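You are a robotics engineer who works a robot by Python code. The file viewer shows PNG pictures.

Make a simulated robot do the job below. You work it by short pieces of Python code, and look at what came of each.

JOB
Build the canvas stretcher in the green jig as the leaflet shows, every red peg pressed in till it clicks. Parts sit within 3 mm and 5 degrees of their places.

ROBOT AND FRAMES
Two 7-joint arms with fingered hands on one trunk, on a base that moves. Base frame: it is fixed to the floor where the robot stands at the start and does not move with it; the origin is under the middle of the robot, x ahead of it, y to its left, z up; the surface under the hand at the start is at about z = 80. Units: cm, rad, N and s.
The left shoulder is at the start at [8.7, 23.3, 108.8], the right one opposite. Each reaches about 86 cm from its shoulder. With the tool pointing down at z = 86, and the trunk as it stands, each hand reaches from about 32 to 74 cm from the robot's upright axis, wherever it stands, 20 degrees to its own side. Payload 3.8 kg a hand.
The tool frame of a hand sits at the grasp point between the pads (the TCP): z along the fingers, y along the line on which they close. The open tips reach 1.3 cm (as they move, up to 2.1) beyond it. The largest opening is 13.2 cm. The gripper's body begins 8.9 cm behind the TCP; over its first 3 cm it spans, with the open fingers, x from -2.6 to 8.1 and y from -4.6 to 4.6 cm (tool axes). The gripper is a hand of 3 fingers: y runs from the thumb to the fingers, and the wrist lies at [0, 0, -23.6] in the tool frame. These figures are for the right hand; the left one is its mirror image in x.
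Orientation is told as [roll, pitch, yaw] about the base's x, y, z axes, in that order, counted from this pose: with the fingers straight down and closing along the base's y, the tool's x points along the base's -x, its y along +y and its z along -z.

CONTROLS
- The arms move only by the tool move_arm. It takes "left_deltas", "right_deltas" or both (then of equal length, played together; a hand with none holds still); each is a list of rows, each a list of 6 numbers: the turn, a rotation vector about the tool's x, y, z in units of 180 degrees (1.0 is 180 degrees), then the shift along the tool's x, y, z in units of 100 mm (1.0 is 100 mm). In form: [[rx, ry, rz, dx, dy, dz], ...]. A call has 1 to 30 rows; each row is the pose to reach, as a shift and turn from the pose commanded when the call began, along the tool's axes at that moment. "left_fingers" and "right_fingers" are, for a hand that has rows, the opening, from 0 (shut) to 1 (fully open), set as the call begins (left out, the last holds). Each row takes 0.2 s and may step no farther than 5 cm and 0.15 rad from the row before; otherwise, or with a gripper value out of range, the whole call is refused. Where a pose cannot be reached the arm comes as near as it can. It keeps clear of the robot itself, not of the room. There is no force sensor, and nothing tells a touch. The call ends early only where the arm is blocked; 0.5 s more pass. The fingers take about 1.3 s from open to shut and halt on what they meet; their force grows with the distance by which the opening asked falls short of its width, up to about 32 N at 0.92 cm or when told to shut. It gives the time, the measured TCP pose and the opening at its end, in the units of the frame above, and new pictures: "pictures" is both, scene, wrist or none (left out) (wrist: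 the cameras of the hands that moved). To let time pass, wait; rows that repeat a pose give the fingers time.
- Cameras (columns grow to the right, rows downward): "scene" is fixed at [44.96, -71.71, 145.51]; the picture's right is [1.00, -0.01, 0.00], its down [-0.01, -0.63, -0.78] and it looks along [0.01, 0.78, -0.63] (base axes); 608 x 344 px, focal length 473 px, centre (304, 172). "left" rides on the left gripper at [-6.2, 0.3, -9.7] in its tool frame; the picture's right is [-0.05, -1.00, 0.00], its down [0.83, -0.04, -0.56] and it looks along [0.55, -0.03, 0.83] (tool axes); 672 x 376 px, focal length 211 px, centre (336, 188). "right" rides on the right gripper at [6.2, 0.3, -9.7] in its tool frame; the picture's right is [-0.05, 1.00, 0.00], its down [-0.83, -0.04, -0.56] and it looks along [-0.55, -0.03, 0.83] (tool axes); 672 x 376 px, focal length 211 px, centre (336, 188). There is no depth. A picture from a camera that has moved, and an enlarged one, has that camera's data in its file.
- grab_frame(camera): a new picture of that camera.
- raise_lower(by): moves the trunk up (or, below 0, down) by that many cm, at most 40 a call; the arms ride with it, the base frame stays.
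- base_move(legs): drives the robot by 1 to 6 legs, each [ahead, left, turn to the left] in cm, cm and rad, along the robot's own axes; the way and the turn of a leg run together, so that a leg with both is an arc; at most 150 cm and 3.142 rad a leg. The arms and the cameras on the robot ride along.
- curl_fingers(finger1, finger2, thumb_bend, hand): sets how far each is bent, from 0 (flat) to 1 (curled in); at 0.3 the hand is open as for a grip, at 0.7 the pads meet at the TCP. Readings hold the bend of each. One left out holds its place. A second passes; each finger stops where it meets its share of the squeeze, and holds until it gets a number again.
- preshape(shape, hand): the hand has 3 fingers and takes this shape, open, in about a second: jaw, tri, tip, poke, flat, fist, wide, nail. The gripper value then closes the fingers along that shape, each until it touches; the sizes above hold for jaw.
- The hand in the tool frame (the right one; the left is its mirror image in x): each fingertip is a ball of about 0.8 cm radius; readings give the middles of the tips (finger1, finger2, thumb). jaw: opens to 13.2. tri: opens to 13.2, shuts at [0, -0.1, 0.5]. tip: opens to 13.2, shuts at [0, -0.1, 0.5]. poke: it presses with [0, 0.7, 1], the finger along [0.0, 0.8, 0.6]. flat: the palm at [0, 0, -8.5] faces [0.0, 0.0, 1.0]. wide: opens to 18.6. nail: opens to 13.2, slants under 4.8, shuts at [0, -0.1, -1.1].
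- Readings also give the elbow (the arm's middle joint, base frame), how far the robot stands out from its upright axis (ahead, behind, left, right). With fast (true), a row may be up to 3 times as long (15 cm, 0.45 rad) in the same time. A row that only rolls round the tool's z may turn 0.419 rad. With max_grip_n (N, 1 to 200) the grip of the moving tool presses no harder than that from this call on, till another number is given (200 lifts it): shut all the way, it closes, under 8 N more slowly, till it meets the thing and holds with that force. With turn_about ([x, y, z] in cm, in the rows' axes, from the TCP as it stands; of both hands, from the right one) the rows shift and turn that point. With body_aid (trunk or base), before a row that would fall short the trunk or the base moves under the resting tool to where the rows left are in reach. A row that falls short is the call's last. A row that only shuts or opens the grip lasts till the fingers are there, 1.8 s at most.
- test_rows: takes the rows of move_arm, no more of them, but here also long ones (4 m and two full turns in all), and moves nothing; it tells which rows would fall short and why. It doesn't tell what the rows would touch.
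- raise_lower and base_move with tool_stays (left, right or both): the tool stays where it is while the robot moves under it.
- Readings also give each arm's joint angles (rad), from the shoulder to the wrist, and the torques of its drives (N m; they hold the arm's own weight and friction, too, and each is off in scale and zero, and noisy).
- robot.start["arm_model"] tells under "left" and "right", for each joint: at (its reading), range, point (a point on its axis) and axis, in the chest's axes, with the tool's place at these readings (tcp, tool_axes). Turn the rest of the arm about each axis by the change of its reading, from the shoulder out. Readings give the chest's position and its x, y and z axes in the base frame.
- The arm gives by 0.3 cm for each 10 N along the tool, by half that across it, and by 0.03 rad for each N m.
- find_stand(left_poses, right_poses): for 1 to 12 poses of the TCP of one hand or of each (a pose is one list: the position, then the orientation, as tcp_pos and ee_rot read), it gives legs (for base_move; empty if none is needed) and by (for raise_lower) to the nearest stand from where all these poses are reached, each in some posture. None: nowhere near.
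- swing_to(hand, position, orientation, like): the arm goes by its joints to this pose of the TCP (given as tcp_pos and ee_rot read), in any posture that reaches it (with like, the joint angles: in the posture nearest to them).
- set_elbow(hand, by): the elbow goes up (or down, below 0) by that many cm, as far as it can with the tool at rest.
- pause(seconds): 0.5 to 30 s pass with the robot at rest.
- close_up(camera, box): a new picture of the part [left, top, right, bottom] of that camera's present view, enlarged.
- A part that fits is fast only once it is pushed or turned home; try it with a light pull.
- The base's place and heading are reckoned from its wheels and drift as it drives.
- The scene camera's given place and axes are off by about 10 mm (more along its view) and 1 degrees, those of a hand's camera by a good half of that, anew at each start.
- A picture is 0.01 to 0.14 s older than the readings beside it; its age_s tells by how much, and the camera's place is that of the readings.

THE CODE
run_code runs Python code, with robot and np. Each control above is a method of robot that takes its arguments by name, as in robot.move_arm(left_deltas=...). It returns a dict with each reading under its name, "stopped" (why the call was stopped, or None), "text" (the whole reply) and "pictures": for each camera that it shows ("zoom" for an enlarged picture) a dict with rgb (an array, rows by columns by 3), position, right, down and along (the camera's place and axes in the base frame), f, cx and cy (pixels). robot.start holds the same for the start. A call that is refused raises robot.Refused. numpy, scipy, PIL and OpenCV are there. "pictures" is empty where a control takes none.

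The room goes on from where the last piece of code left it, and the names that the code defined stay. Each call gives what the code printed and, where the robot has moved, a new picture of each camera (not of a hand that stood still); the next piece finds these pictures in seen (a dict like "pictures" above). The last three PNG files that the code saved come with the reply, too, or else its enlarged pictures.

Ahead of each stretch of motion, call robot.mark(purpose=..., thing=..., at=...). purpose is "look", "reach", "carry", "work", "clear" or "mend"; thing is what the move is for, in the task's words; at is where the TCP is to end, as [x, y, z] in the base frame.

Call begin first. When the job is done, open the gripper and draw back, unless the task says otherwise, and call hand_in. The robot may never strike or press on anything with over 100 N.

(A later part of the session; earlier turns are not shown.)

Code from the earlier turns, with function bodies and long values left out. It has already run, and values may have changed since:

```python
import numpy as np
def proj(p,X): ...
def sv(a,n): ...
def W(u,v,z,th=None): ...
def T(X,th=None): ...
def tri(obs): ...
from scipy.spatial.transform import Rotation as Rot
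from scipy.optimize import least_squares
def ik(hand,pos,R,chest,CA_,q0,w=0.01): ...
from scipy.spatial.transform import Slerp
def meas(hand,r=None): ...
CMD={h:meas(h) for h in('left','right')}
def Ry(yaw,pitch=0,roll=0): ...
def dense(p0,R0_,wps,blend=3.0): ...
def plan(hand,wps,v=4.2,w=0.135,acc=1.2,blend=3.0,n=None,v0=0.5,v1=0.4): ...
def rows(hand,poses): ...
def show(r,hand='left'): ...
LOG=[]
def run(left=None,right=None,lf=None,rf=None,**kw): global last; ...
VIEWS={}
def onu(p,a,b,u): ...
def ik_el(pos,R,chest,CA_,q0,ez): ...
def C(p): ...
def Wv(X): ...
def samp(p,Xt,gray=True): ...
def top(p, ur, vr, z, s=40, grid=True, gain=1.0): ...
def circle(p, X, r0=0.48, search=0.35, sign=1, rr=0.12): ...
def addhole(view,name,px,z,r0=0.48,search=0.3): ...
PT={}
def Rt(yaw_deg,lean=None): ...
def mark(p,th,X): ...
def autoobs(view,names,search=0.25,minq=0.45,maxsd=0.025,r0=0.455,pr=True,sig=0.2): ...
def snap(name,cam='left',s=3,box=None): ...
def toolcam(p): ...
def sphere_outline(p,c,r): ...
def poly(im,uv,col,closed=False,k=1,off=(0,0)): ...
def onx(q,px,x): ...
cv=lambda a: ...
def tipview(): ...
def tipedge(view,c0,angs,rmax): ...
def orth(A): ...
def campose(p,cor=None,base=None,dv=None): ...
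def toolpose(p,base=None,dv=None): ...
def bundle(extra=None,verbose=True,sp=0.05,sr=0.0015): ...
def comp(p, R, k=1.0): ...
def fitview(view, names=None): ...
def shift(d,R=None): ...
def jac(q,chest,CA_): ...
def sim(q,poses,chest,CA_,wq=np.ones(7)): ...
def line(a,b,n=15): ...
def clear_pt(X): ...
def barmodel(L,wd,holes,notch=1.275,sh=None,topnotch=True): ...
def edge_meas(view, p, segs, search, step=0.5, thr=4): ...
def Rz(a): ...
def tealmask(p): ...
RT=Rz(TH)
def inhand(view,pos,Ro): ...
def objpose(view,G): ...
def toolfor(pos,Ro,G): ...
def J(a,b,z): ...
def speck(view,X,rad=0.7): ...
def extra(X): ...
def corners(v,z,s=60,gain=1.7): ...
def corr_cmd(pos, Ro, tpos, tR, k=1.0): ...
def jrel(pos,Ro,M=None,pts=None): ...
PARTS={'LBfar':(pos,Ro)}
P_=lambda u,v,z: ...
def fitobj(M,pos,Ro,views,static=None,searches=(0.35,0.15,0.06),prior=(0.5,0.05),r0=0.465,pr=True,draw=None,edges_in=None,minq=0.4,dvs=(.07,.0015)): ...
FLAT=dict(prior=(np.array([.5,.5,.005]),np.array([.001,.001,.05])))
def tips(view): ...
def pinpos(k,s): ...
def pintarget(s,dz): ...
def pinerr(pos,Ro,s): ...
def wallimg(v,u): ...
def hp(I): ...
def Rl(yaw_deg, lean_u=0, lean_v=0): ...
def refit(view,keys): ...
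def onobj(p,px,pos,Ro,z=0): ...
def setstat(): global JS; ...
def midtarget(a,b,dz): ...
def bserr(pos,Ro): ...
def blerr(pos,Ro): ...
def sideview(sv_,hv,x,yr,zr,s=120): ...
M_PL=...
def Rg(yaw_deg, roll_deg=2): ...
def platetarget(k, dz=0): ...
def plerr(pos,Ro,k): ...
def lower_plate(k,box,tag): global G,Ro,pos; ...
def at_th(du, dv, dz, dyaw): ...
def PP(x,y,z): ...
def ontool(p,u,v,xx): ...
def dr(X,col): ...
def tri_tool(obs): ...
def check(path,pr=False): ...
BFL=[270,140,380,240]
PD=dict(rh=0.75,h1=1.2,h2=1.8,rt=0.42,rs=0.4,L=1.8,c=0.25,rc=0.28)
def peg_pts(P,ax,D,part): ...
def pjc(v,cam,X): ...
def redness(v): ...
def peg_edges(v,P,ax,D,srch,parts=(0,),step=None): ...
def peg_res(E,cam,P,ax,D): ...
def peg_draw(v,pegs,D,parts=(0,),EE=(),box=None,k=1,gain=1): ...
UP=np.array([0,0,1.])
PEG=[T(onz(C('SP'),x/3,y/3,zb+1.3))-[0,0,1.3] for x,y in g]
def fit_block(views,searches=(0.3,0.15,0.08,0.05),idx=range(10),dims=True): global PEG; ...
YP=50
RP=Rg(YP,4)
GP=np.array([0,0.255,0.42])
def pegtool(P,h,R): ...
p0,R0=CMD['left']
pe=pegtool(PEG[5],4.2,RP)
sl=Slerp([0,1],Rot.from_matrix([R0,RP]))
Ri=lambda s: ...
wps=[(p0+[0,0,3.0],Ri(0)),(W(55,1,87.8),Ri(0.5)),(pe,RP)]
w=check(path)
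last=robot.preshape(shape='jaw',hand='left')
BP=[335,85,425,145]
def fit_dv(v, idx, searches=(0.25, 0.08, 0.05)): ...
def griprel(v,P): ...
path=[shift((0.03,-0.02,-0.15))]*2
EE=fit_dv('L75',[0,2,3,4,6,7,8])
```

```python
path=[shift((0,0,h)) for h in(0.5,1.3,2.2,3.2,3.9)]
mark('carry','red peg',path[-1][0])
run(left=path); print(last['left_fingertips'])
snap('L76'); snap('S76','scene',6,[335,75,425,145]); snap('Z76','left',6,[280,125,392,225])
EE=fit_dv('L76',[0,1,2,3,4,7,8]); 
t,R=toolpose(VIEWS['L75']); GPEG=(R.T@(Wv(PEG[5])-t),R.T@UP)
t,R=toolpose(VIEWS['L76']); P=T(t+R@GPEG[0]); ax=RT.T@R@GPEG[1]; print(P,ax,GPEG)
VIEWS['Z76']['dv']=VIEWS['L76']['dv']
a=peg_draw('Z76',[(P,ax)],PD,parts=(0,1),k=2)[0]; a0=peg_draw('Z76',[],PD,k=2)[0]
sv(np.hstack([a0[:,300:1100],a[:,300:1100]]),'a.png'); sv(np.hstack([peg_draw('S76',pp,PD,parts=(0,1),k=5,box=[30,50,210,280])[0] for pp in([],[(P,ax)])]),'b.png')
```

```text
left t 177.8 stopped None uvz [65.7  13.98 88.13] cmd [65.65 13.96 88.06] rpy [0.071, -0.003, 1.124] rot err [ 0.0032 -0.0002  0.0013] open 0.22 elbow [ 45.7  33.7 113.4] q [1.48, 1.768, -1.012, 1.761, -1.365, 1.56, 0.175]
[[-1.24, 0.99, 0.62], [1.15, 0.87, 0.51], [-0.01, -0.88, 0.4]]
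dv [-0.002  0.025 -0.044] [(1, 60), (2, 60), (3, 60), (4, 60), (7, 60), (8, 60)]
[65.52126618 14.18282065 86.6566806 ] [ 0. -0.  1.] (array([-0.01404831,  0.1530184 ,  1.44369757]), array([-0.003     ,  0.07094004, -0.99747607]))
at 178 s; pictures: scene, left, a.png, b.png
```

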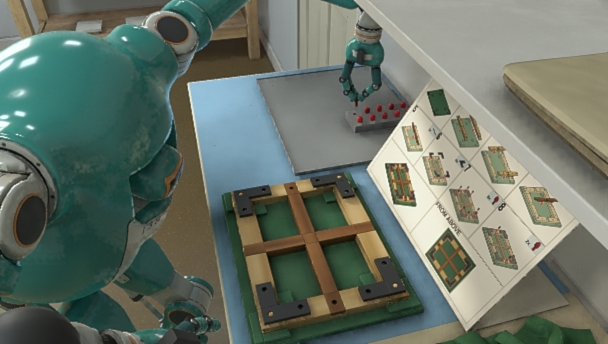

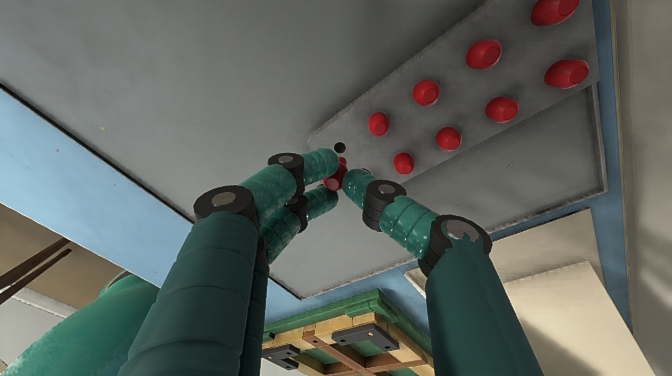

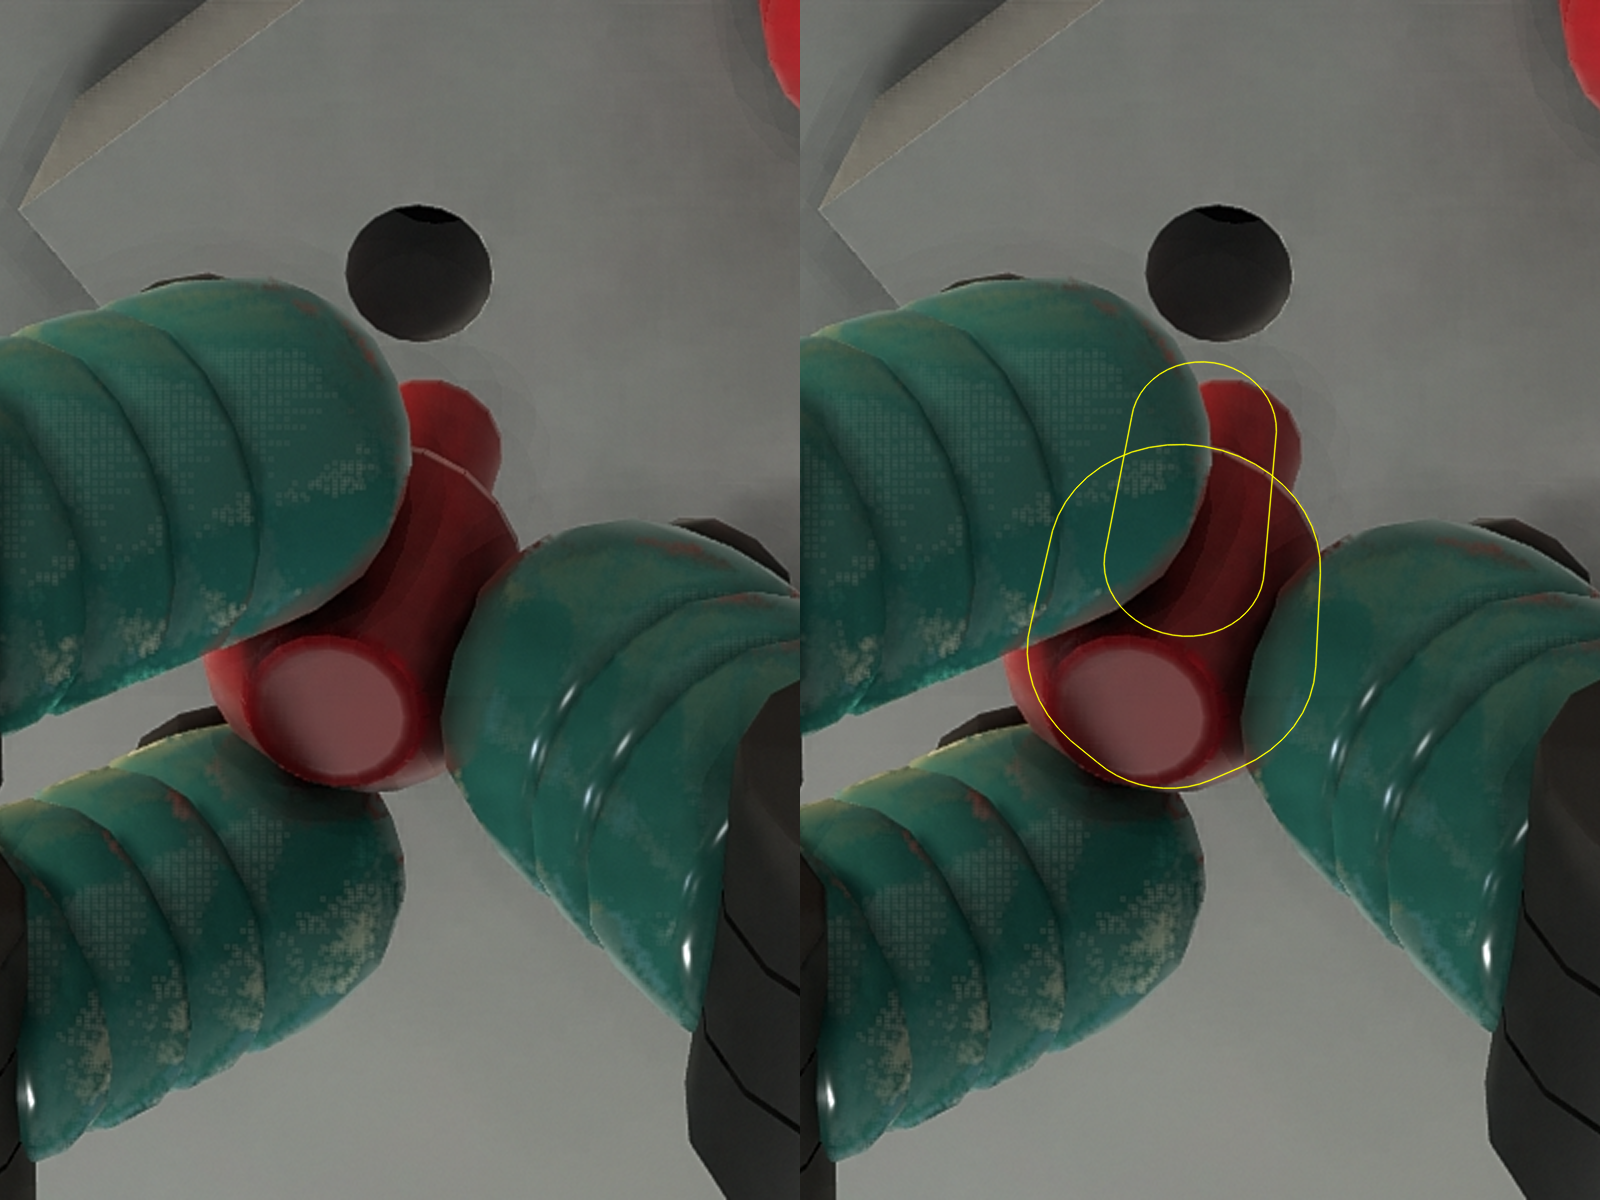

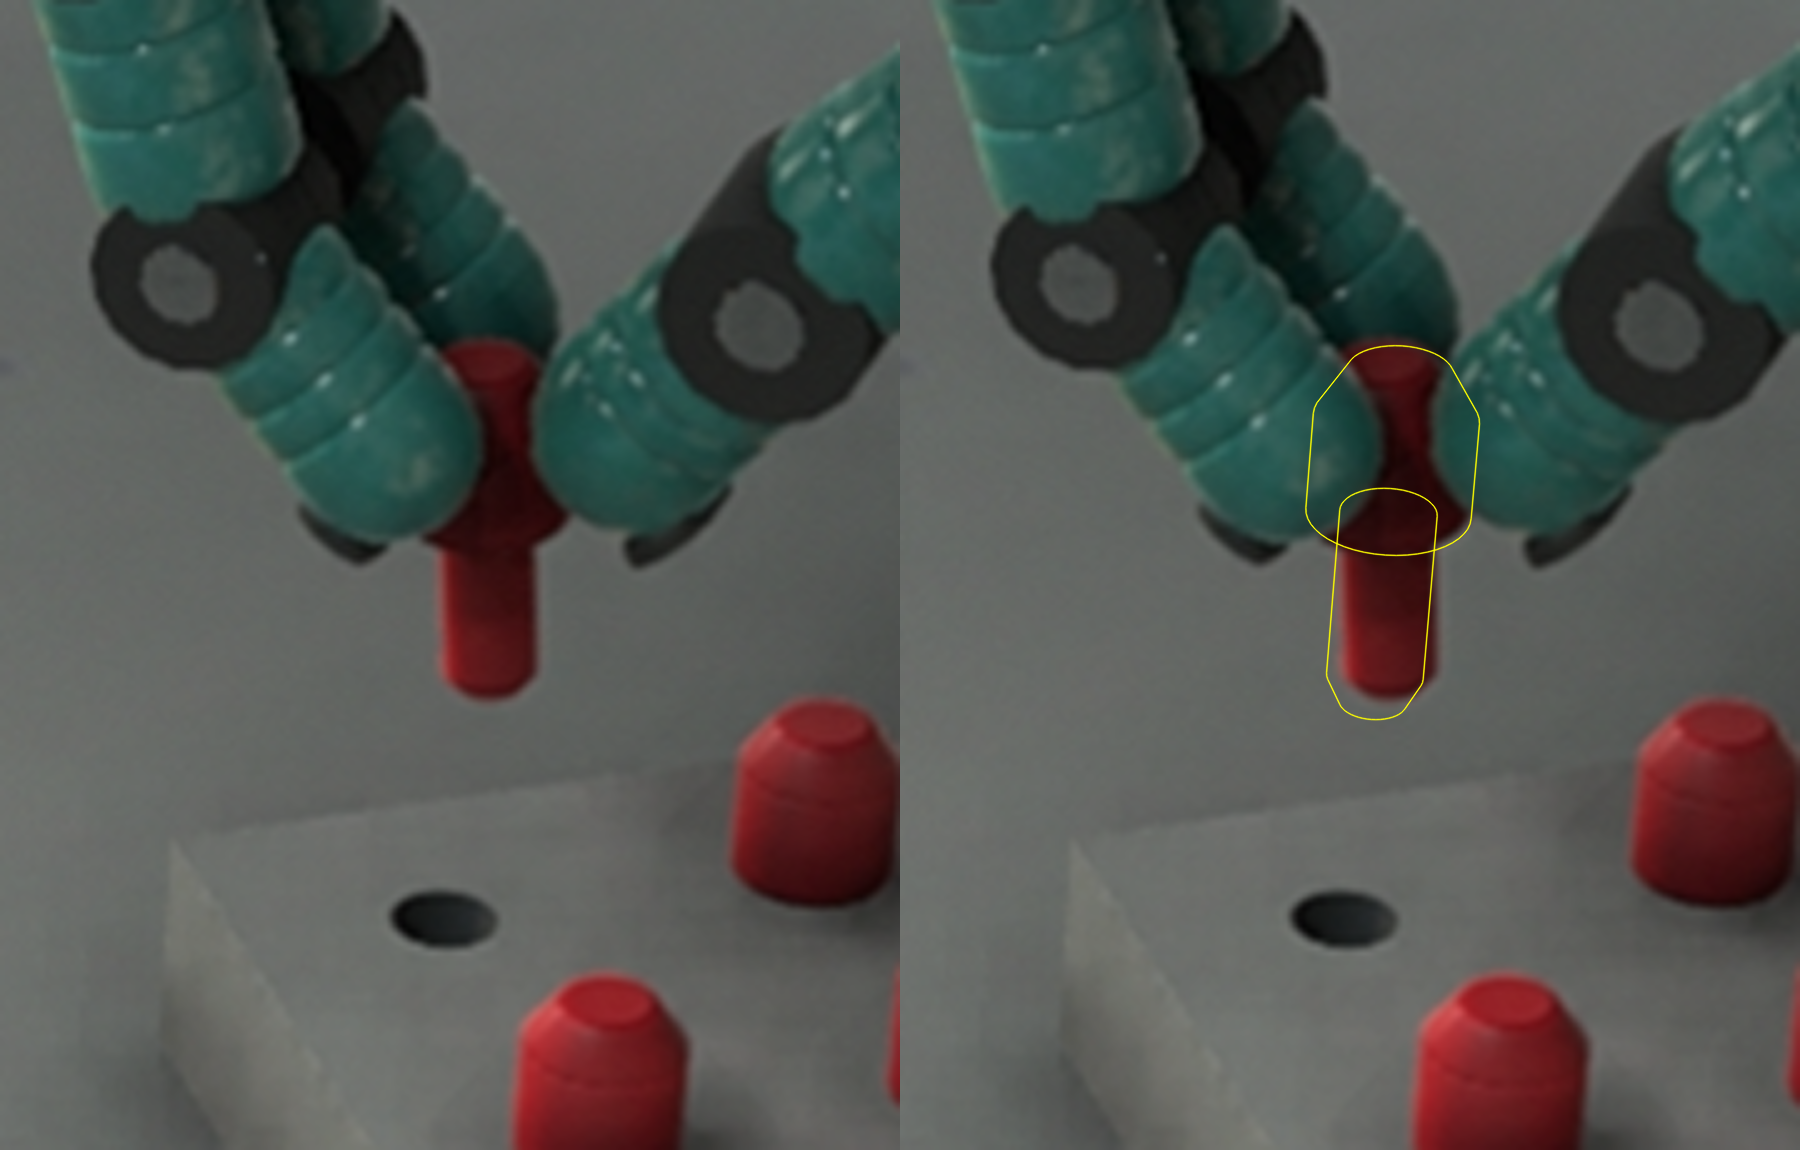

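```python
def fit_peg(P,ax,views,static=(),searches=(0.3,0.12,0.06),dims=False,parts=(0,1),pr=True,prior=(0.4,0.15),dvs=0.07):
    # views: hand views (all taken at one pose, they share dv) and scene views
    hv=[v for v in views if VIEWS[v]['cam']!='scene']; keys=['rs','L','c','rc']; P0=np.array(P,float); a0=ax[:2]/ax[2]
    x=np.r_[P0,a0,VIEWS[hv[0]].get('dv',np.zeros(6))[:3] if hv else np.zeros(3),[PD[k] for k in keys] if dims else []]; d0=x[5:8].copy() if dvs<0.05 else np.zeros(3)
    for s in searches:
        ax=np.r_[x[3:5],1]; EE=[e for v in views for e in peg_edges(v,x[:3],ax,PD,s,parts)]; SM=[]
        for v in hv:
            p=C(v); H,Wd=p['rgb'].shape[:2]
            for X in static:
                uv=proj(p,Wv(X))
                if (Wv(X)-p['position'])@p['along']<2 or not(20<uv[0]<Wd-20 and 20<uv[1]<H-20): continue
                c,r,q,sd=circle(p,X,0.467,max(s,0.12),rr=0.04)
                if q>0.4 and sd<0.022 and abs(r-0.467)<0.035: SM.append((v,X,proj(p,Wv(c))))
        def f(x,parts_=False):
            D=dict(PD); D.update(zip(keys,x[8:])); cam={v:campose(VIEWS[v],dv=np.r_[x[5:8],0,0,0] if v in hv else None) for v in views}
            r=[peg_res(e,cam[e[0]],x[:3],np.r_[x[3:5],1],D)/e[3] for e in EE]; c=[(pjc(v,cam[v],X)-uv)/(VIEWS[v]['f']/634*0.5) for v,X,uv in SM]
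            if parts_: return r,c
            k=max(s/4,0.015); rob=lambda e,k:np.sign(e)*k*np.sqrt(np.log1p((e/k)**2))
            return np.concatenate([rob(a,k)/0.025 for a in r]+[rob(e,4) for e in c]+[(x[:3]-P0)/prior[0],(x[3:5]-a0)/prior[1],(x[5:8]-d0)/dvs,(x[8:]-[PD[k] for k in keys][:len(x)-8])/0.2])
        S=least_squares(f,x,max_nfev=15); x=S.x; PD.update(zip(keys,map(float,x[8:])))
        for v in hv: VIEWS[v]['dv']=np.r_[x[5:8],0,0,0]
    P=x[:3].copy(); ax=np.r_[x[3:5],1]; ax/=np.linalg.norm(ax)
    if pr:
        r,c=f(x,True); sd=np.sqrt(np.diag(np.linalg.inv(S.jac.T@S.jac)))
        print('peg base',P.round(3),'tip',(P-PD['L']*ax).round(3),'tilt deg',np.degrees(x[3:5]).round(1),'sd',sd[:5].round(3),'dv',x[5:8].round(2),x[8:].round(3))
        print('  ',[(e[0],e[1],len(a),float(np.median(abs(a)).round(3))) for e,a in zip(EE,r)],'static',np.round([np.hypot(*e) for e in c],1))
    return P,ax,EE
def peg_show(views,P,ax,EE,name='a.png',half=2.6,size=600,parts=(0,1),gain=1.3):
    out=[]
    for v in views:
        cam=campose(VIEWS[v]); c=pjc(v,cam,P-0.2*ax); k=VIEWS[v]['f']/((Wv(P)-cam[0])@cam[1][:,2]); h=half*k; box=[c[0]-h,c[1]-h,c[0]+h,c[1]+h]; col=[]
        for pp,ee in(([],()),([(P,ax)],EE)):
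            im=peg_draw(v,pp,PD,parts,ee,box,size/(2*h),gain)[0]; o=np.zeros((size,size,3),np.uint8); im=im[:size,:size]; o[:im.shape[0],:im.shape[1]]=im; col.append(o)
        out.append(np.vstack(col))
    sv(np.hstack(out),name)
PD['L']=1.6
P,ax,EE=fit_peg(P,np.array([-0.08,0.06,1]),['Z76','S76'],dims=True,dvs=0.02)
peg_show(['Z76','S76'],P,ax,EE,size=700,half=2.2)
t,R=toolpose(VIEWS['Z76']); print(R.T@(Wv(P)-t),R.T@RT@ax)
```

```text
peg base [65.487 14.191 86.654] tip [65.602 14.079 85.11 ] tilt deg [-4.3  4.1] sd [0.009 0.018 0.017 0.007 0.009] dv [-0.02  0.03 -0.04] [0.389 1.552 0.128 0.284]
   [('Z76', 0, 27, 0.009), ('Z76', 1, 16, 0.007), ('S76', 0, 12, 0.018), ('S76', 1, 50, 0.004)] static []
[-0.00220604  0.1662327   1.44958474] [-0.01048417  0.17343261 -0.98478993]
at 178 s; pictures: a.png
```

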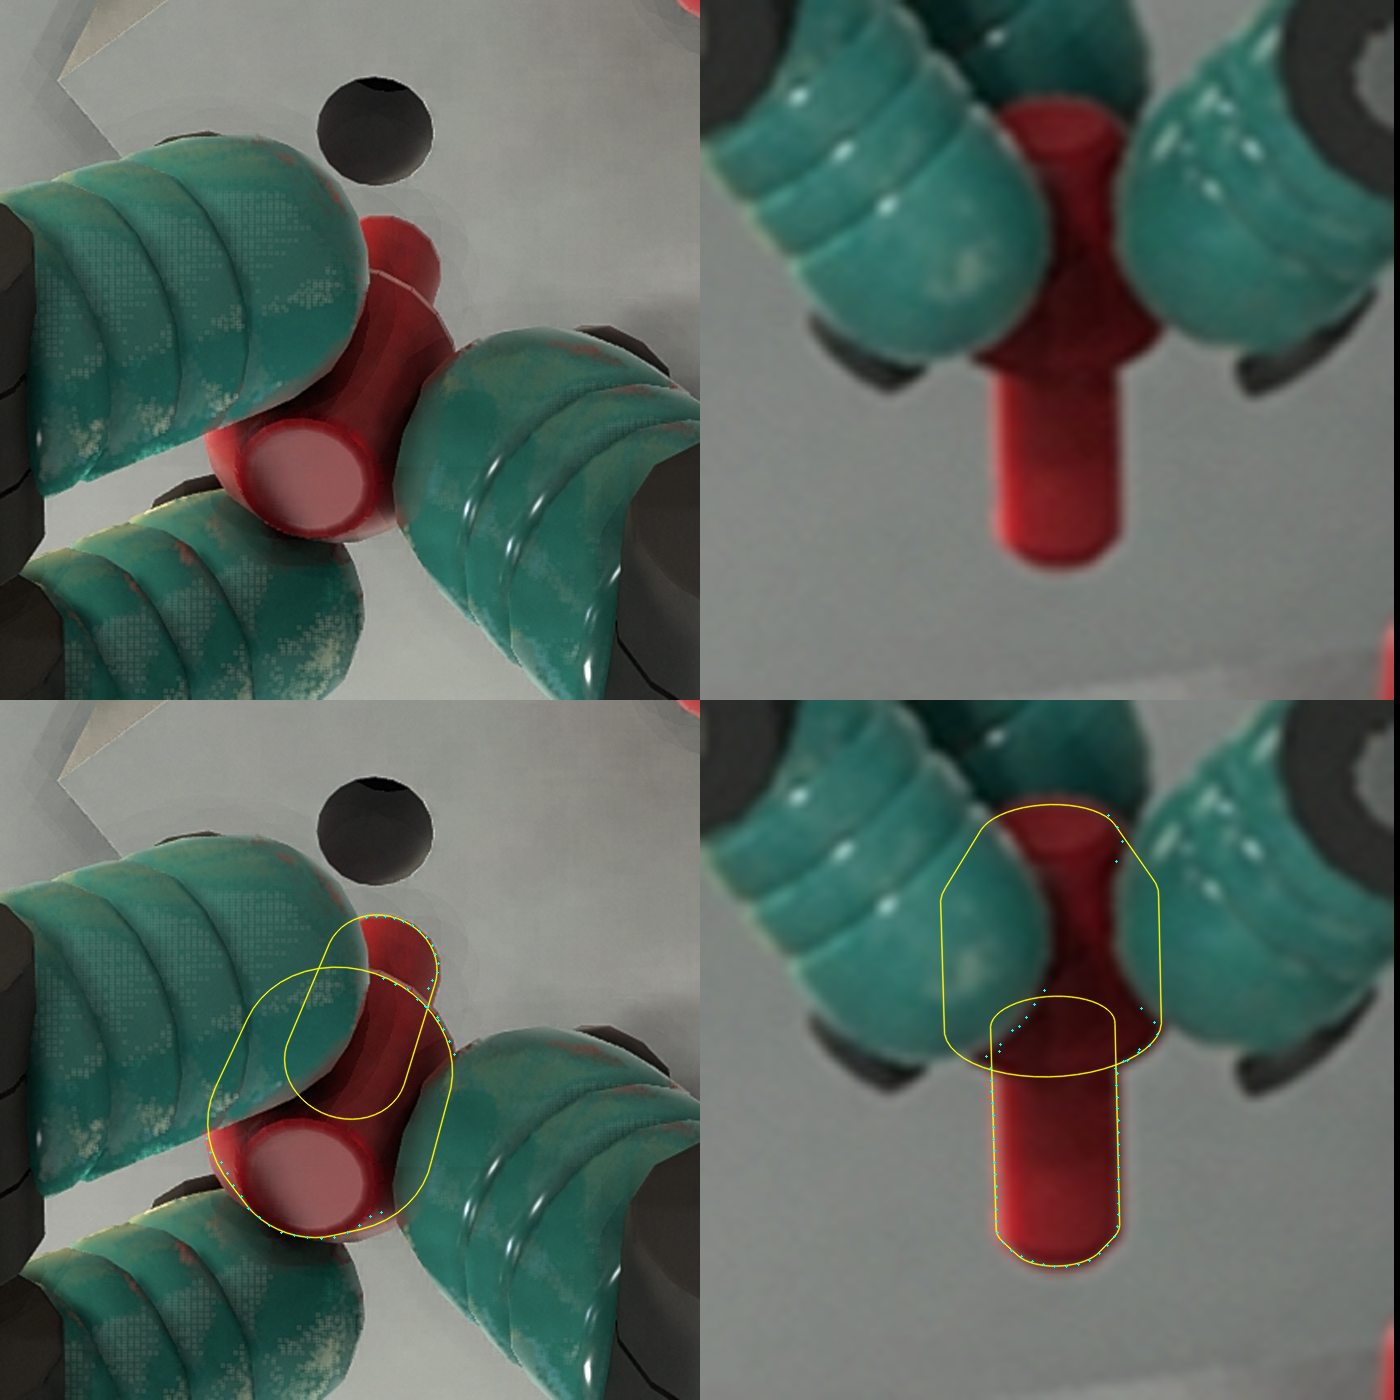

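```python
snap('SJ','scene',6,[210,160,440,344])
HOLES={}
for k,hb,hs in(('FL','F_L','SL_F'),('FR','F_R','SR_F'),('NL','N_L','SL_N'),('NR','N_R','SR_N')):
    PARTS['P'+k]=fitobj(M_PL,*platetarget(k),['SJ'],searches=(0.3,0.15,0.06),r0=0.47,pr=False,**FLAT); pp,RR=PARTS['P'+k]
    for n in(hb,hs):
        X=min([pp+RR@h for h in M_PL['holes']],key=lambda X:np.linalg.norm((X-PT[n])[:2])); HOLES[n]=X; print(n,X.round(2),'plate - bar',(X-PT[n]).round(2))
for n in('BL_L','BL_R'): HOLES[n]=np.r_[PT[n][:2],83.44]
def peg_inhand(v,P,ax):
    t,R=toolpose(VIEWS[v]); return R.T@(Wv(P)-t),R.T@RT@ax
def peg_at(v,G):
    t,R=toolpose(VIEWS[v]); return T(t+R@G[0]),RT.T@R@G[1]
def minrot(a,b):
    c=np.cross(a,b); s=np.linalg.norm(c); return Rot.from_rotvec(c/max(s,1e-9)*np.arctan2(s,a@b)).as_matrix()
def peg_tool(G,tip,R):
    Rn=minrot(R@G[1],UP)@R; return Wv(np.array(tip)+[0,0,PD['L']])-Rn@G[0],Rn
GPEG=peg_inhand('Z76',P,ax)
HN='SL_F'; pe,Re=peg_tool(GPEG,HOLES[HN]+[0,0,0.5],Rg(55,4)); print(T(pe))
p0,R0=CMD['left']; sl=Slerp([0,1],Rot.from_matrix([R0,Re])); Ri=lambda s:sl(s).as_matrix()
path=plan('left',[((p0+pe)/2+[0,0,1.3],Ri(0.55)),(pe+W(0.5,0.7,1.0),Re),(pe,Re)],v=4.2,acc=1.0,blend=2.0); w=check(path)
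mark('carry','red peg',pe); run(left=path); print(last['left_fingertips'])
ZB=[280,125,392,225]
def sbox(X):
    c=proj(C('SJ'),Wv(X)); c=c/6+[210,160]; l=int(np.clip(c[0]-48,0,608-97)); t_=int(np.clip(c[1]-55,0,344-100)); return [l,t_,l+97,t_+100]
def look(tag,X):
    snap('L'+tag); snap('Z'+tag,'left',6,ZB); snap('S'+tag,'scene',6,sbox(X)); return ['Z'+tag,'L'+tag,'S'+tag]
DONE=[]
def statics(): return [HOLES[n] for n in HOLES if n not in DONE]
vs=look('77',HOLES[HN]+[0,0,1.5])
P,ax,EE=fit_peg(*peg_at('Z77',GPEG),vs,static=statics()); peg_show([vs[0],vs[2]],P,ax,EE,size=700)
GPEG=peg_inhand('Z77',P,ax); print(GPEG,'tip - hole',(P-PD['L']*ax-HOLES[HN]).round(3))
```

```text
F_L [ 52.97 -14.76  84.24] plate - bar [-0.01  0.    0.8 ]
SL_F [ 48.32 -10.01  84.24] plate - bar [ 0.05 -0.01  0.8 ]
F_R [ 52.92 -33.74  84.24] plate - bar [0.06 0.02 0.8 ]
SR_F [ 48.19 -38.41  84.24] plate - bar [0.1  0.02 0.8 ]
N_L [ 32.48 -14.63  84.24] plate - bar [-0.02  0.04  0.8 ]
SL_N [37.16 -9.91 84.24] plate - bar [-0.11  0.03  0.8 ]
N_R [ 32.34 -33.67  84.24] plate - bar [-0.03 -0.    0.8 ]
SR_N [ 37.03 -38.38  84.24] plate - bar [-0.07 -0.03  0.8 ]
[ 48.64863828 -10.25850052  87.69167915]
check 11 {'shelf': 4.5, 'bracket': 5.8, 'leaflet': 2.9, 'wall': 11.9, 'joint': 0.25, 'err': 0} end elbow [ 55.2  16.8 107.9] [ 1.76  1.14 -1.06  2.05 -1.36  1.75  1.19]
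left t 180.4 stopped None uvz [ 48.61 -10.36  87.51] cmd [ 48.65 -10.26  87.69] rpy [0.177, -0.009, 1.21] rot err [-0.0004  0.003   0.0006] open 0.22 elbow [ 55.1  17.  107.5] q [1.756, 1.127, -1.052, 2.046, -1.361, 1.751, 1.194]
[[-1.13, 0.93, 0.49], [1.15, 0.87, 0.51], [-0.01, -0.88, 0.4]]
peg base [ 48.3   -10.042  86.131] tip [ 48.333 -10.062  84.579] tilt deg [-1.2  0.7] sd [0.007 0.011 0.012 0.005 0.006] dv [-0.01  0.06  0.01] []
   [('Z77', 0, 26, 0.012), ('Z77', 1, 17, 0.004), ('L77', 0, 25, 0.011), ('L77', 1, 21, 0.007), ('S77', 0, 13, 0.021), ('S77', 1, 40, 0.016)] static [2.6 1.2 0.8 0.8]
(array([-0.0175925 ,  0.15138082,  1.43330529]), array([-0.00770825,  0.20027451, -0.9797095 ])) tip - hole [ 0.014 -0.056  0.339]
at 180 s; pictures: scene, left, a.png
```

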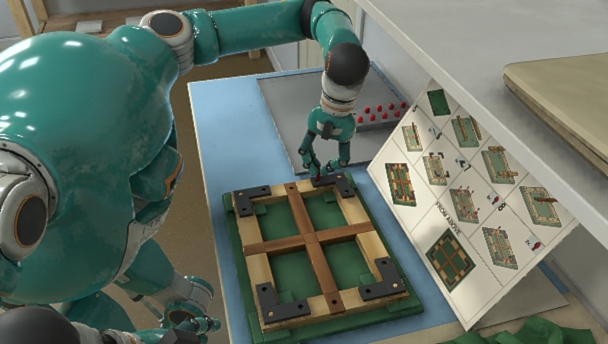

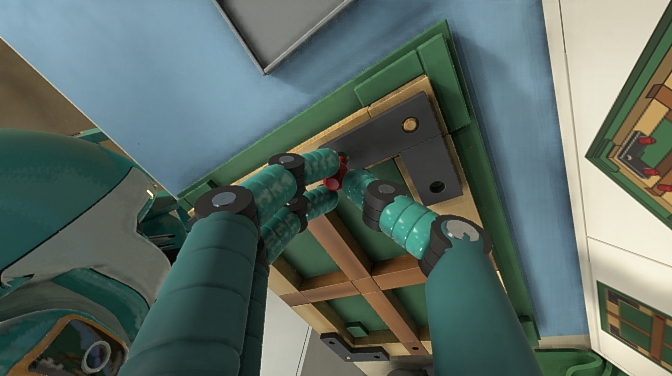

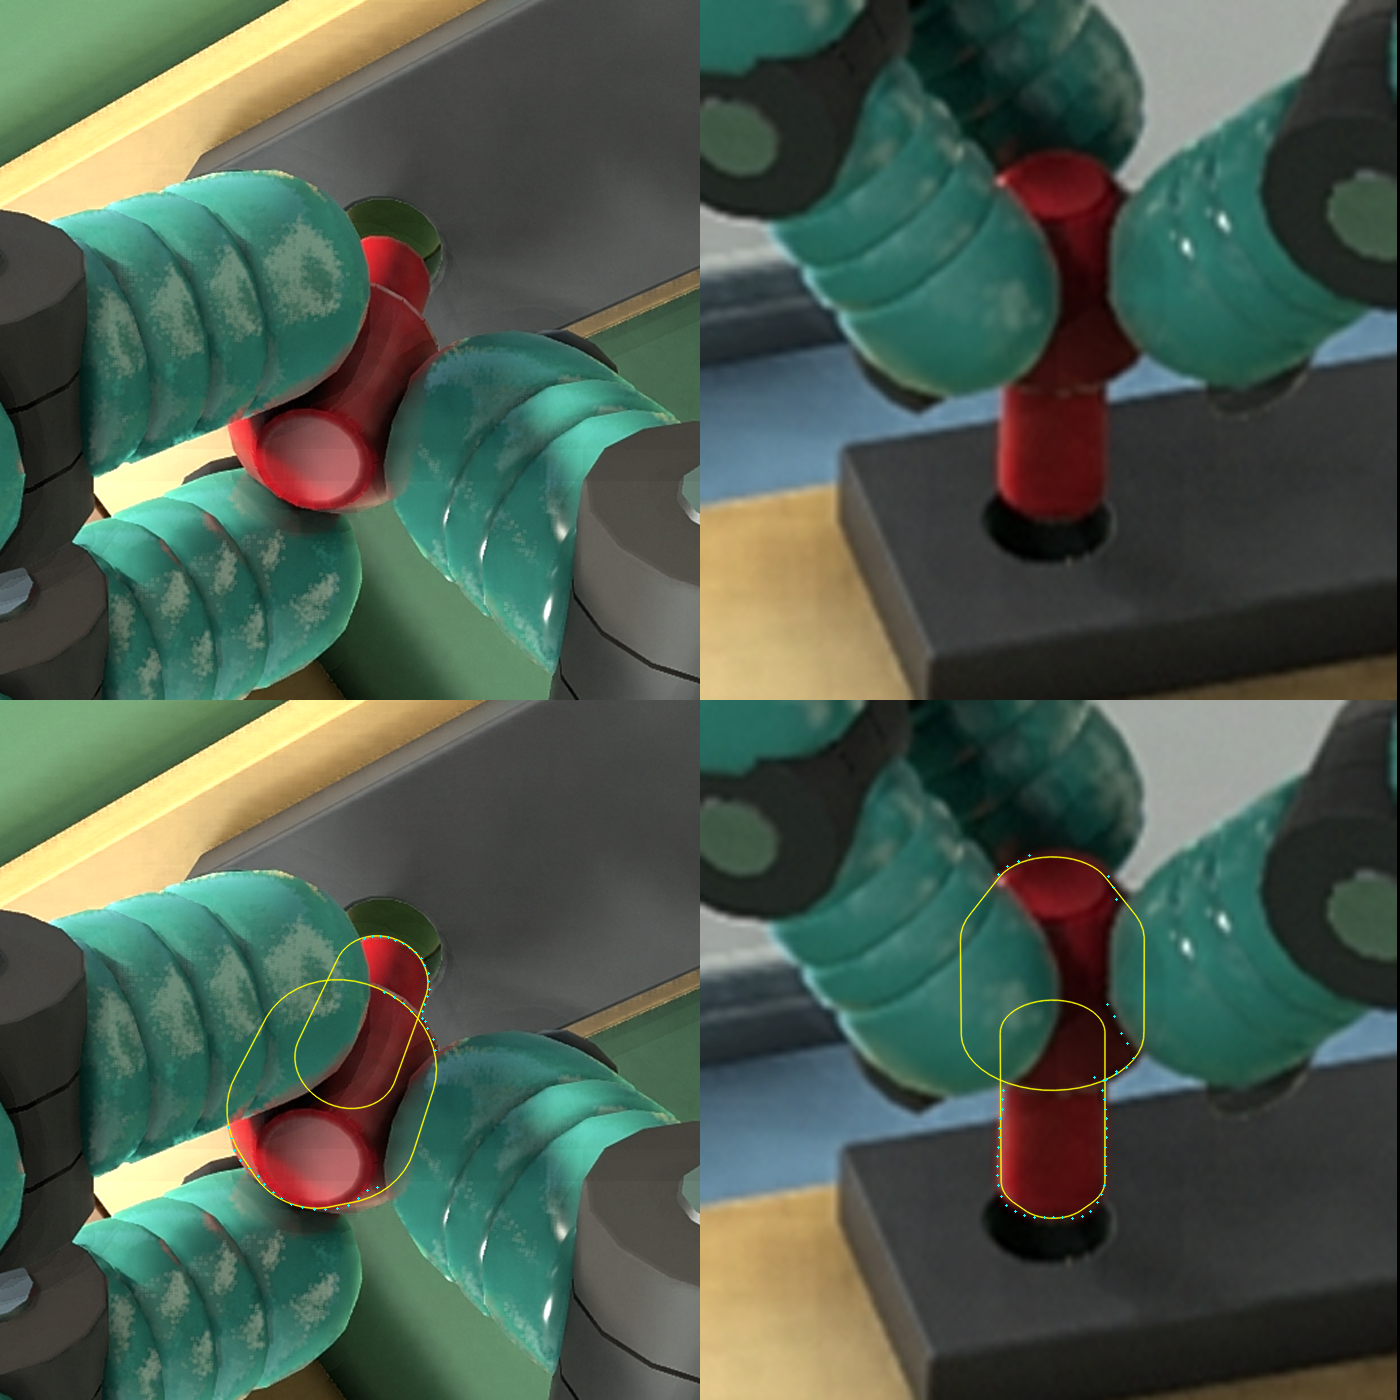

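```python
def about(pc,Rc,Rn,g): return pc+Rc@g-Rn@g
pc,Rc=CMD['left']; e=P-PD['L']*ax-HOLES[HN]; d=np.array([-e[0]-0.02,-e[1],0]); gp=np.array([0,0.3,0.45])
def rollby(R,deg): return R@Rot.from_rotvec([-np.radians(deg),0,0]).as_matrix()
path=[]
for dz,dr in((-0.25,0),(-0.7,0),(-1.2,-1),(-1.6,-2.2),(-1.9,-3)):
    Rn=rollby(Rc,dr); path.append((about(pc,Rc,Rn,gp)+W(*d)+[0,0,dz],Rn))
mark('work','red peg',path[-1][0]); run(left=path); print(last['left_fingertips'])
vs=look('78',HOLES[HN]+[0,0,0.8])
P,ax,EE=fit_peg(HOLES[HN]+[0,0,0.15],UP,vs,static=statics(),parts=(0,)); peg_show([vs[0],vs[2]],P,ax,EE,size=700,half=2.0,parts=(0,))
print('base - hole',(P-HOLES[HN]).round(3),peg_inhand(vs[0],P,ax)); griprel(vs[0],HOLES[HN])
```

```text
left t 181.7 stopped None uvz [ 48.42 -10.23  86.04] cmd [ 48.6  -10.19  85.81] rpy [0.122, -0.008, 1.209] rot err [-0.0023  0.0009 -0.0004] open 0.21 elbow [ 55.   17.6 106.9] q [1.723, 1.145, -1.056, 2.098, -1.429, 1.705, 1.21]
[[-1.13, 0.93, 0.49], [1.21, 0.83, 0.53], [-0.01, -0.88, 0.4]]
peg base [48.041 -9.855 84.341] tip [47.503 -9.933 82.887] tilt deg [21.2  3.1] sd [0.034 0.047 0.018 0.051 0.067] dv [0.14 0.07 0.06] []
   [('Z78', 0, 12, 0.025), ('L78', 0, 13, 0.032), ('S78', 0, 17, 0.008)] static [1.  0.4 0.3 1. ]
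base - hole [-0.277  0.151  0.101] (array([0.04730327, 0.41479532, 1.82632617]), array([-0.24752923, -0.13957929, -0.95877365]))
grip point - peg base [ 0.01 -0.01  1.48] tips [[0.11, 1.31, 1.5], [-1.16, -0.66, 1.43], [0.94, -0.65, 1.36]] radial [1.31, 1.34, 1.15]
at 182 s; pictures: scene, left, a.png
```

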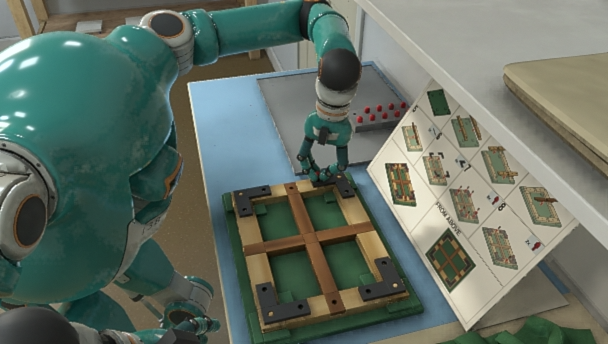

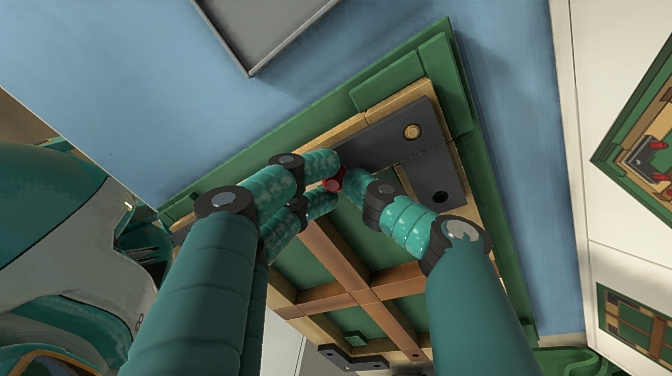

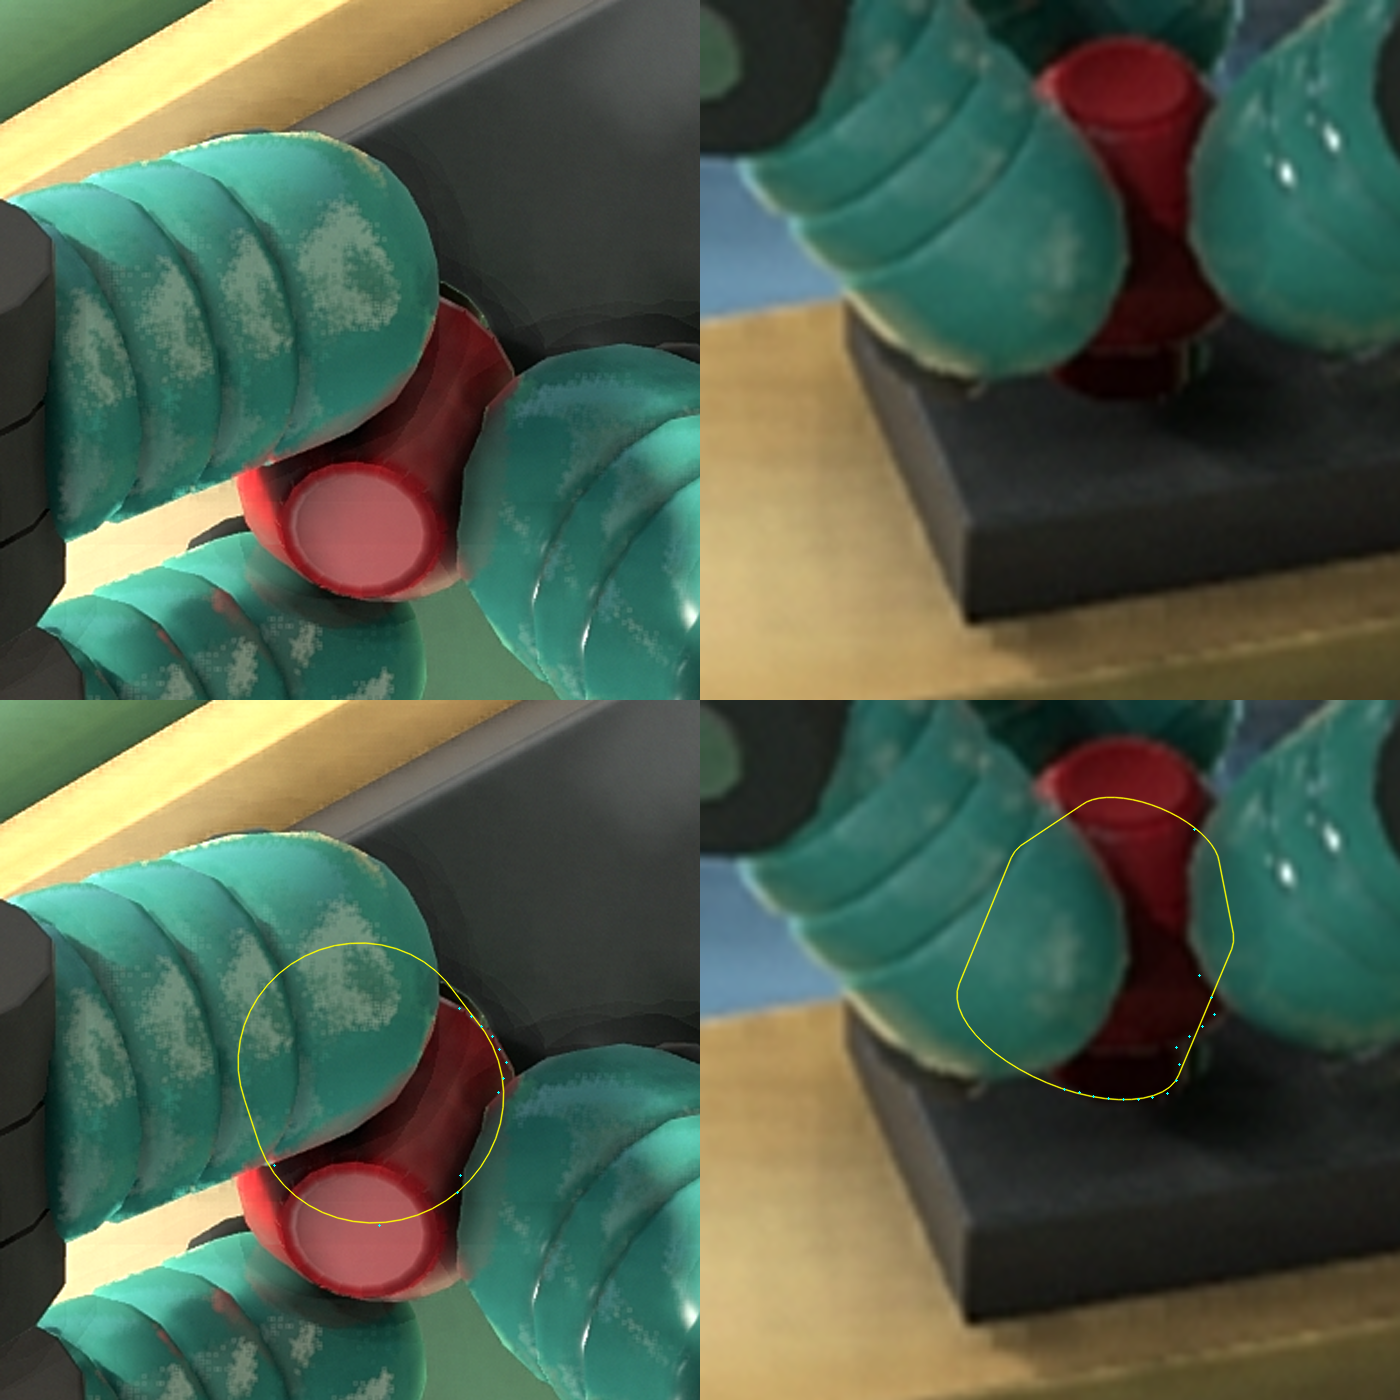

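```python
for v in vs[:2]: VIEWS[v]['dv']=np.array([0.14,0.07,0.06,0,0,0])
P,ax,EE=fit_peg(peg_at(vs[0],GPEG)[0],UP,vs,static=statics(),parts=(0,),searches=(0.15,0.08,0.05),prior=(0.2,0.04)); peg_show([vs[0],vs[2]],P,ax,EE,size=700,half=2.0,parts=(0,))
print('base - hole',(P-HOLES[HN]).round(3),peg_inhand(vs[0],P,ax)); griprel(vs[0],P)
for r in [l[2] for l in LOG[-3:]]: print(np.round(r['left_joint torques'],1))
```

```text
peg base [48.274 -9.947 84.796] tip [48.307 -9.909 83.244] tilt deg [-1.2 -1.4] sd [0.016 0.025 0.022 0.017 0.028] dv [0.14 0.07 0.06] []
   [('Z78', 0, 27, 0.012), ('L78', 0, 27, 0.008), ('S78', 0, 8, 0.012)] static [1.1 0.5 0.4 1. ]
base - hole [-0.045  0.06   0.555] (array([-0.01740052,  0.23065248,  1.3437681 ]), array([ 0.02464   ,  0.12528109, -0.99181526]))
grip point - peg base [ 0.06 -0.07  0.92] tips [[0.15, 1.24, 0.94], [-1.11, -0.73, 0.87], [0.99, -0.71, 0.8]] radial [1.25, 1.33, 1.22]
[ 8.5  7.6  7.5 -2.2 -0.1  0.1  0. ]
[12.4  4.7  7.3 -1.3  0.1 -0.1 -0. ]
[ 9.4  4.   4.7 -0.9 -0.4 -0.2  0. ]
at 182 s; pictures: a.png
```

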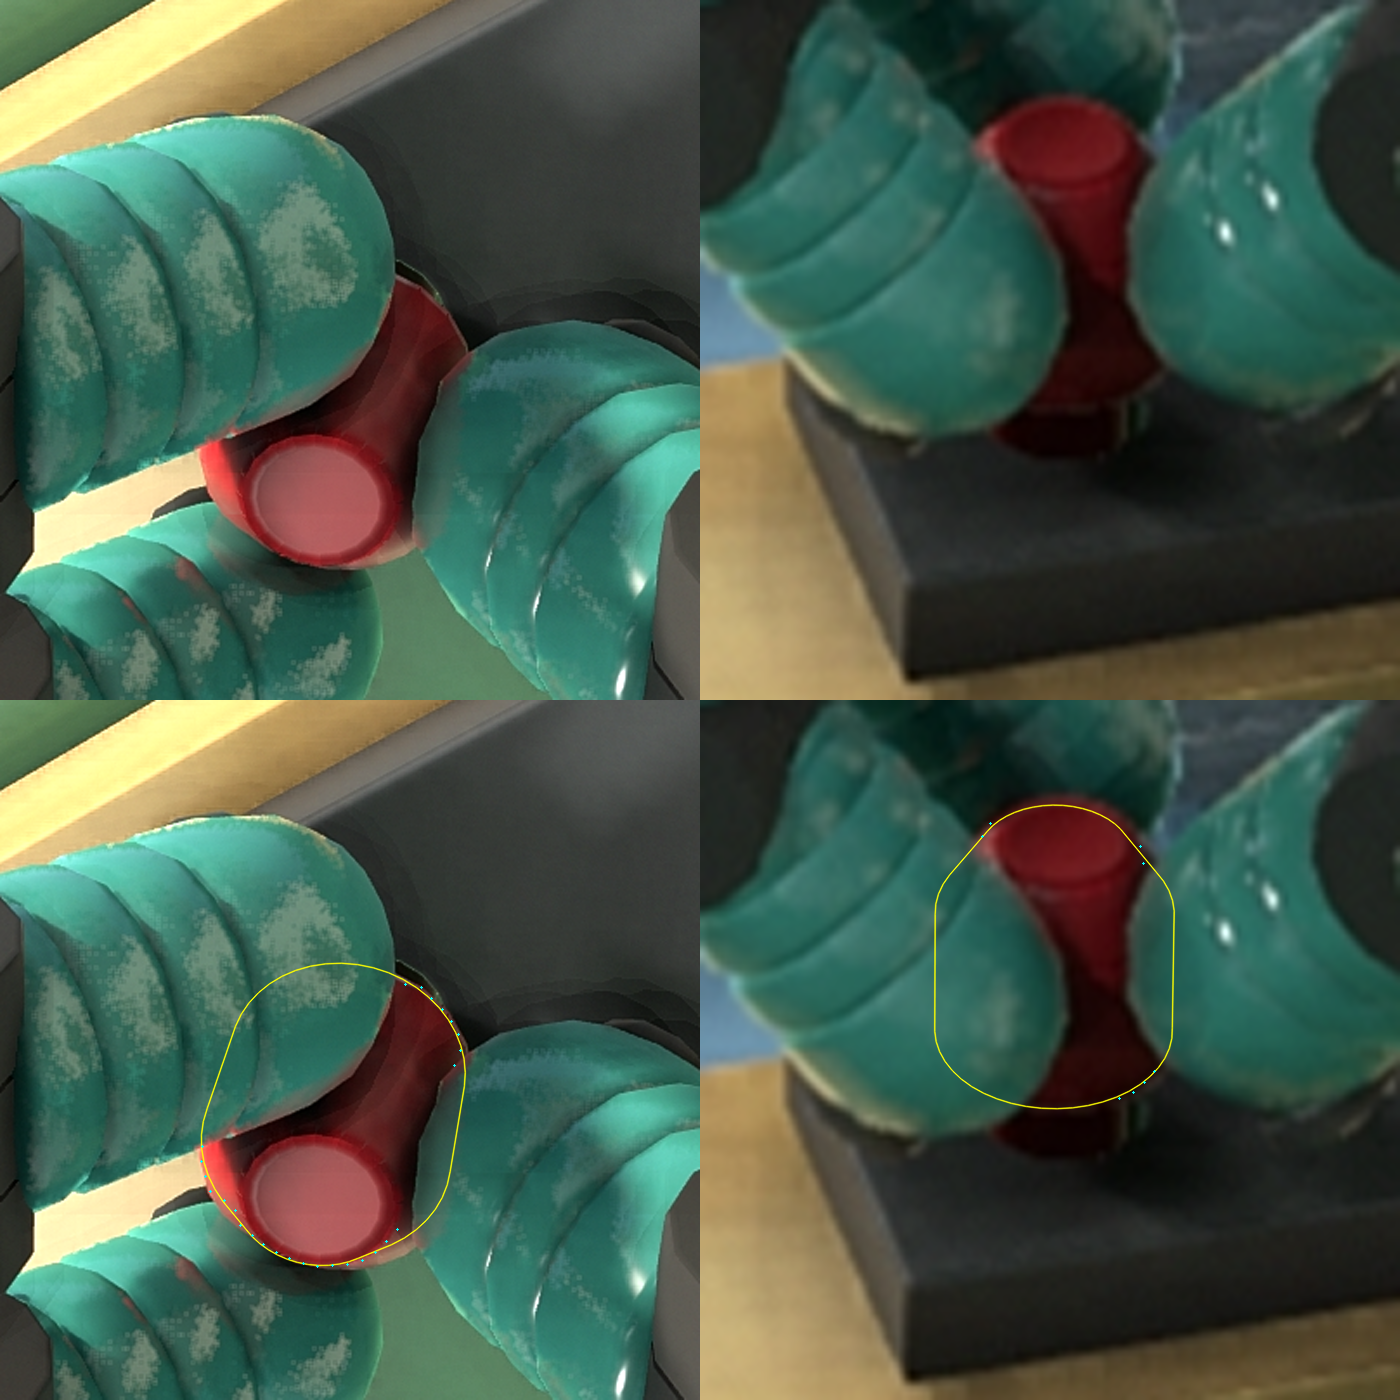

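```python
pc,Rc=CMD['left']; path=[]
for dz,dr in((-0.05,-1),(-0.25,-2),(-0.5,-3)):
    Rn=rollby(Rc,dr); path.append((about(pc,Rc,Rn,gp)+[0,0,dz],Rn))
mark('work','red peg',path[-1][0]); run(left=path,lf=0,max_grip_n=16); print(last['left_fingertips'],np.round(last['left_joint torques'],1))
vs=look('79',HOLES[HN]+[0,0,0.8])
def seat(vs,HN,z0,show_=True):
    best=None
    P,ax,EE=fit_peg(HOLES[HN]+[0,0,z0],UP,vs,static=statics(),parts=(0,),searches=(0.2,0.08,0.05),prior=((0.06,0.06,0.3),0.03))
    if show_: peg_show([vs[0],vs[2]],P,ax,EE,size=700,half=2.0,parts=(0,))
    print('base - hole',(P-HOLES[HN]).round(3)); return P,ax
P,ax=seat(vs,HN,0.35); griprel(vs[0],P)
```

```text
left t 182.6 stopped None uvz [ 48.6  -10.34  85.57] cmd [ 48.58 -10.18  85.33] rpy [0.073, -0.007, 1.206] rot err [-0.0021  0.0044 -0.0034] open 0.36 elbow [ 55.3  18.1 107.1] q [1.717, 1.162, -1.072, 2.143, -1.477, 1.665, 1.227]
[[-1.13, 0.93, 0.49], [1.21, 0.83, 0.53], [0.02, -0.74, 0.34]] [ 8.8  4.   4.2 -1.2 -0.6 -0.3  0. ]
peg base [ 48.248 -10.005  84.483] tip [48.297 -9.973 82.931] tilt deg [-1.8 -1.2] sd [0.014 0.022 0.014 0.016 0.024] dv [-0.04  0.1   0.17] []
   [('Z79', 0, 23, 0.007), ('L79', 0, 23, 0.006), ('S79', 0, 10, 0.009)] static [0.5 0.4 0.7 0.9]
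base - hole [-0.07   0.001  0.242]
grip point - peg base [ 0.11 -0.06  0.86] tips [[0.21, 1.25, 0.84], [-1.06, -0.71, 0.78], [0.91, -0.65, 0.86]] radial [1.27, 1.28, 1.12]
at 183 s; pictures: scene, left, a.png
```

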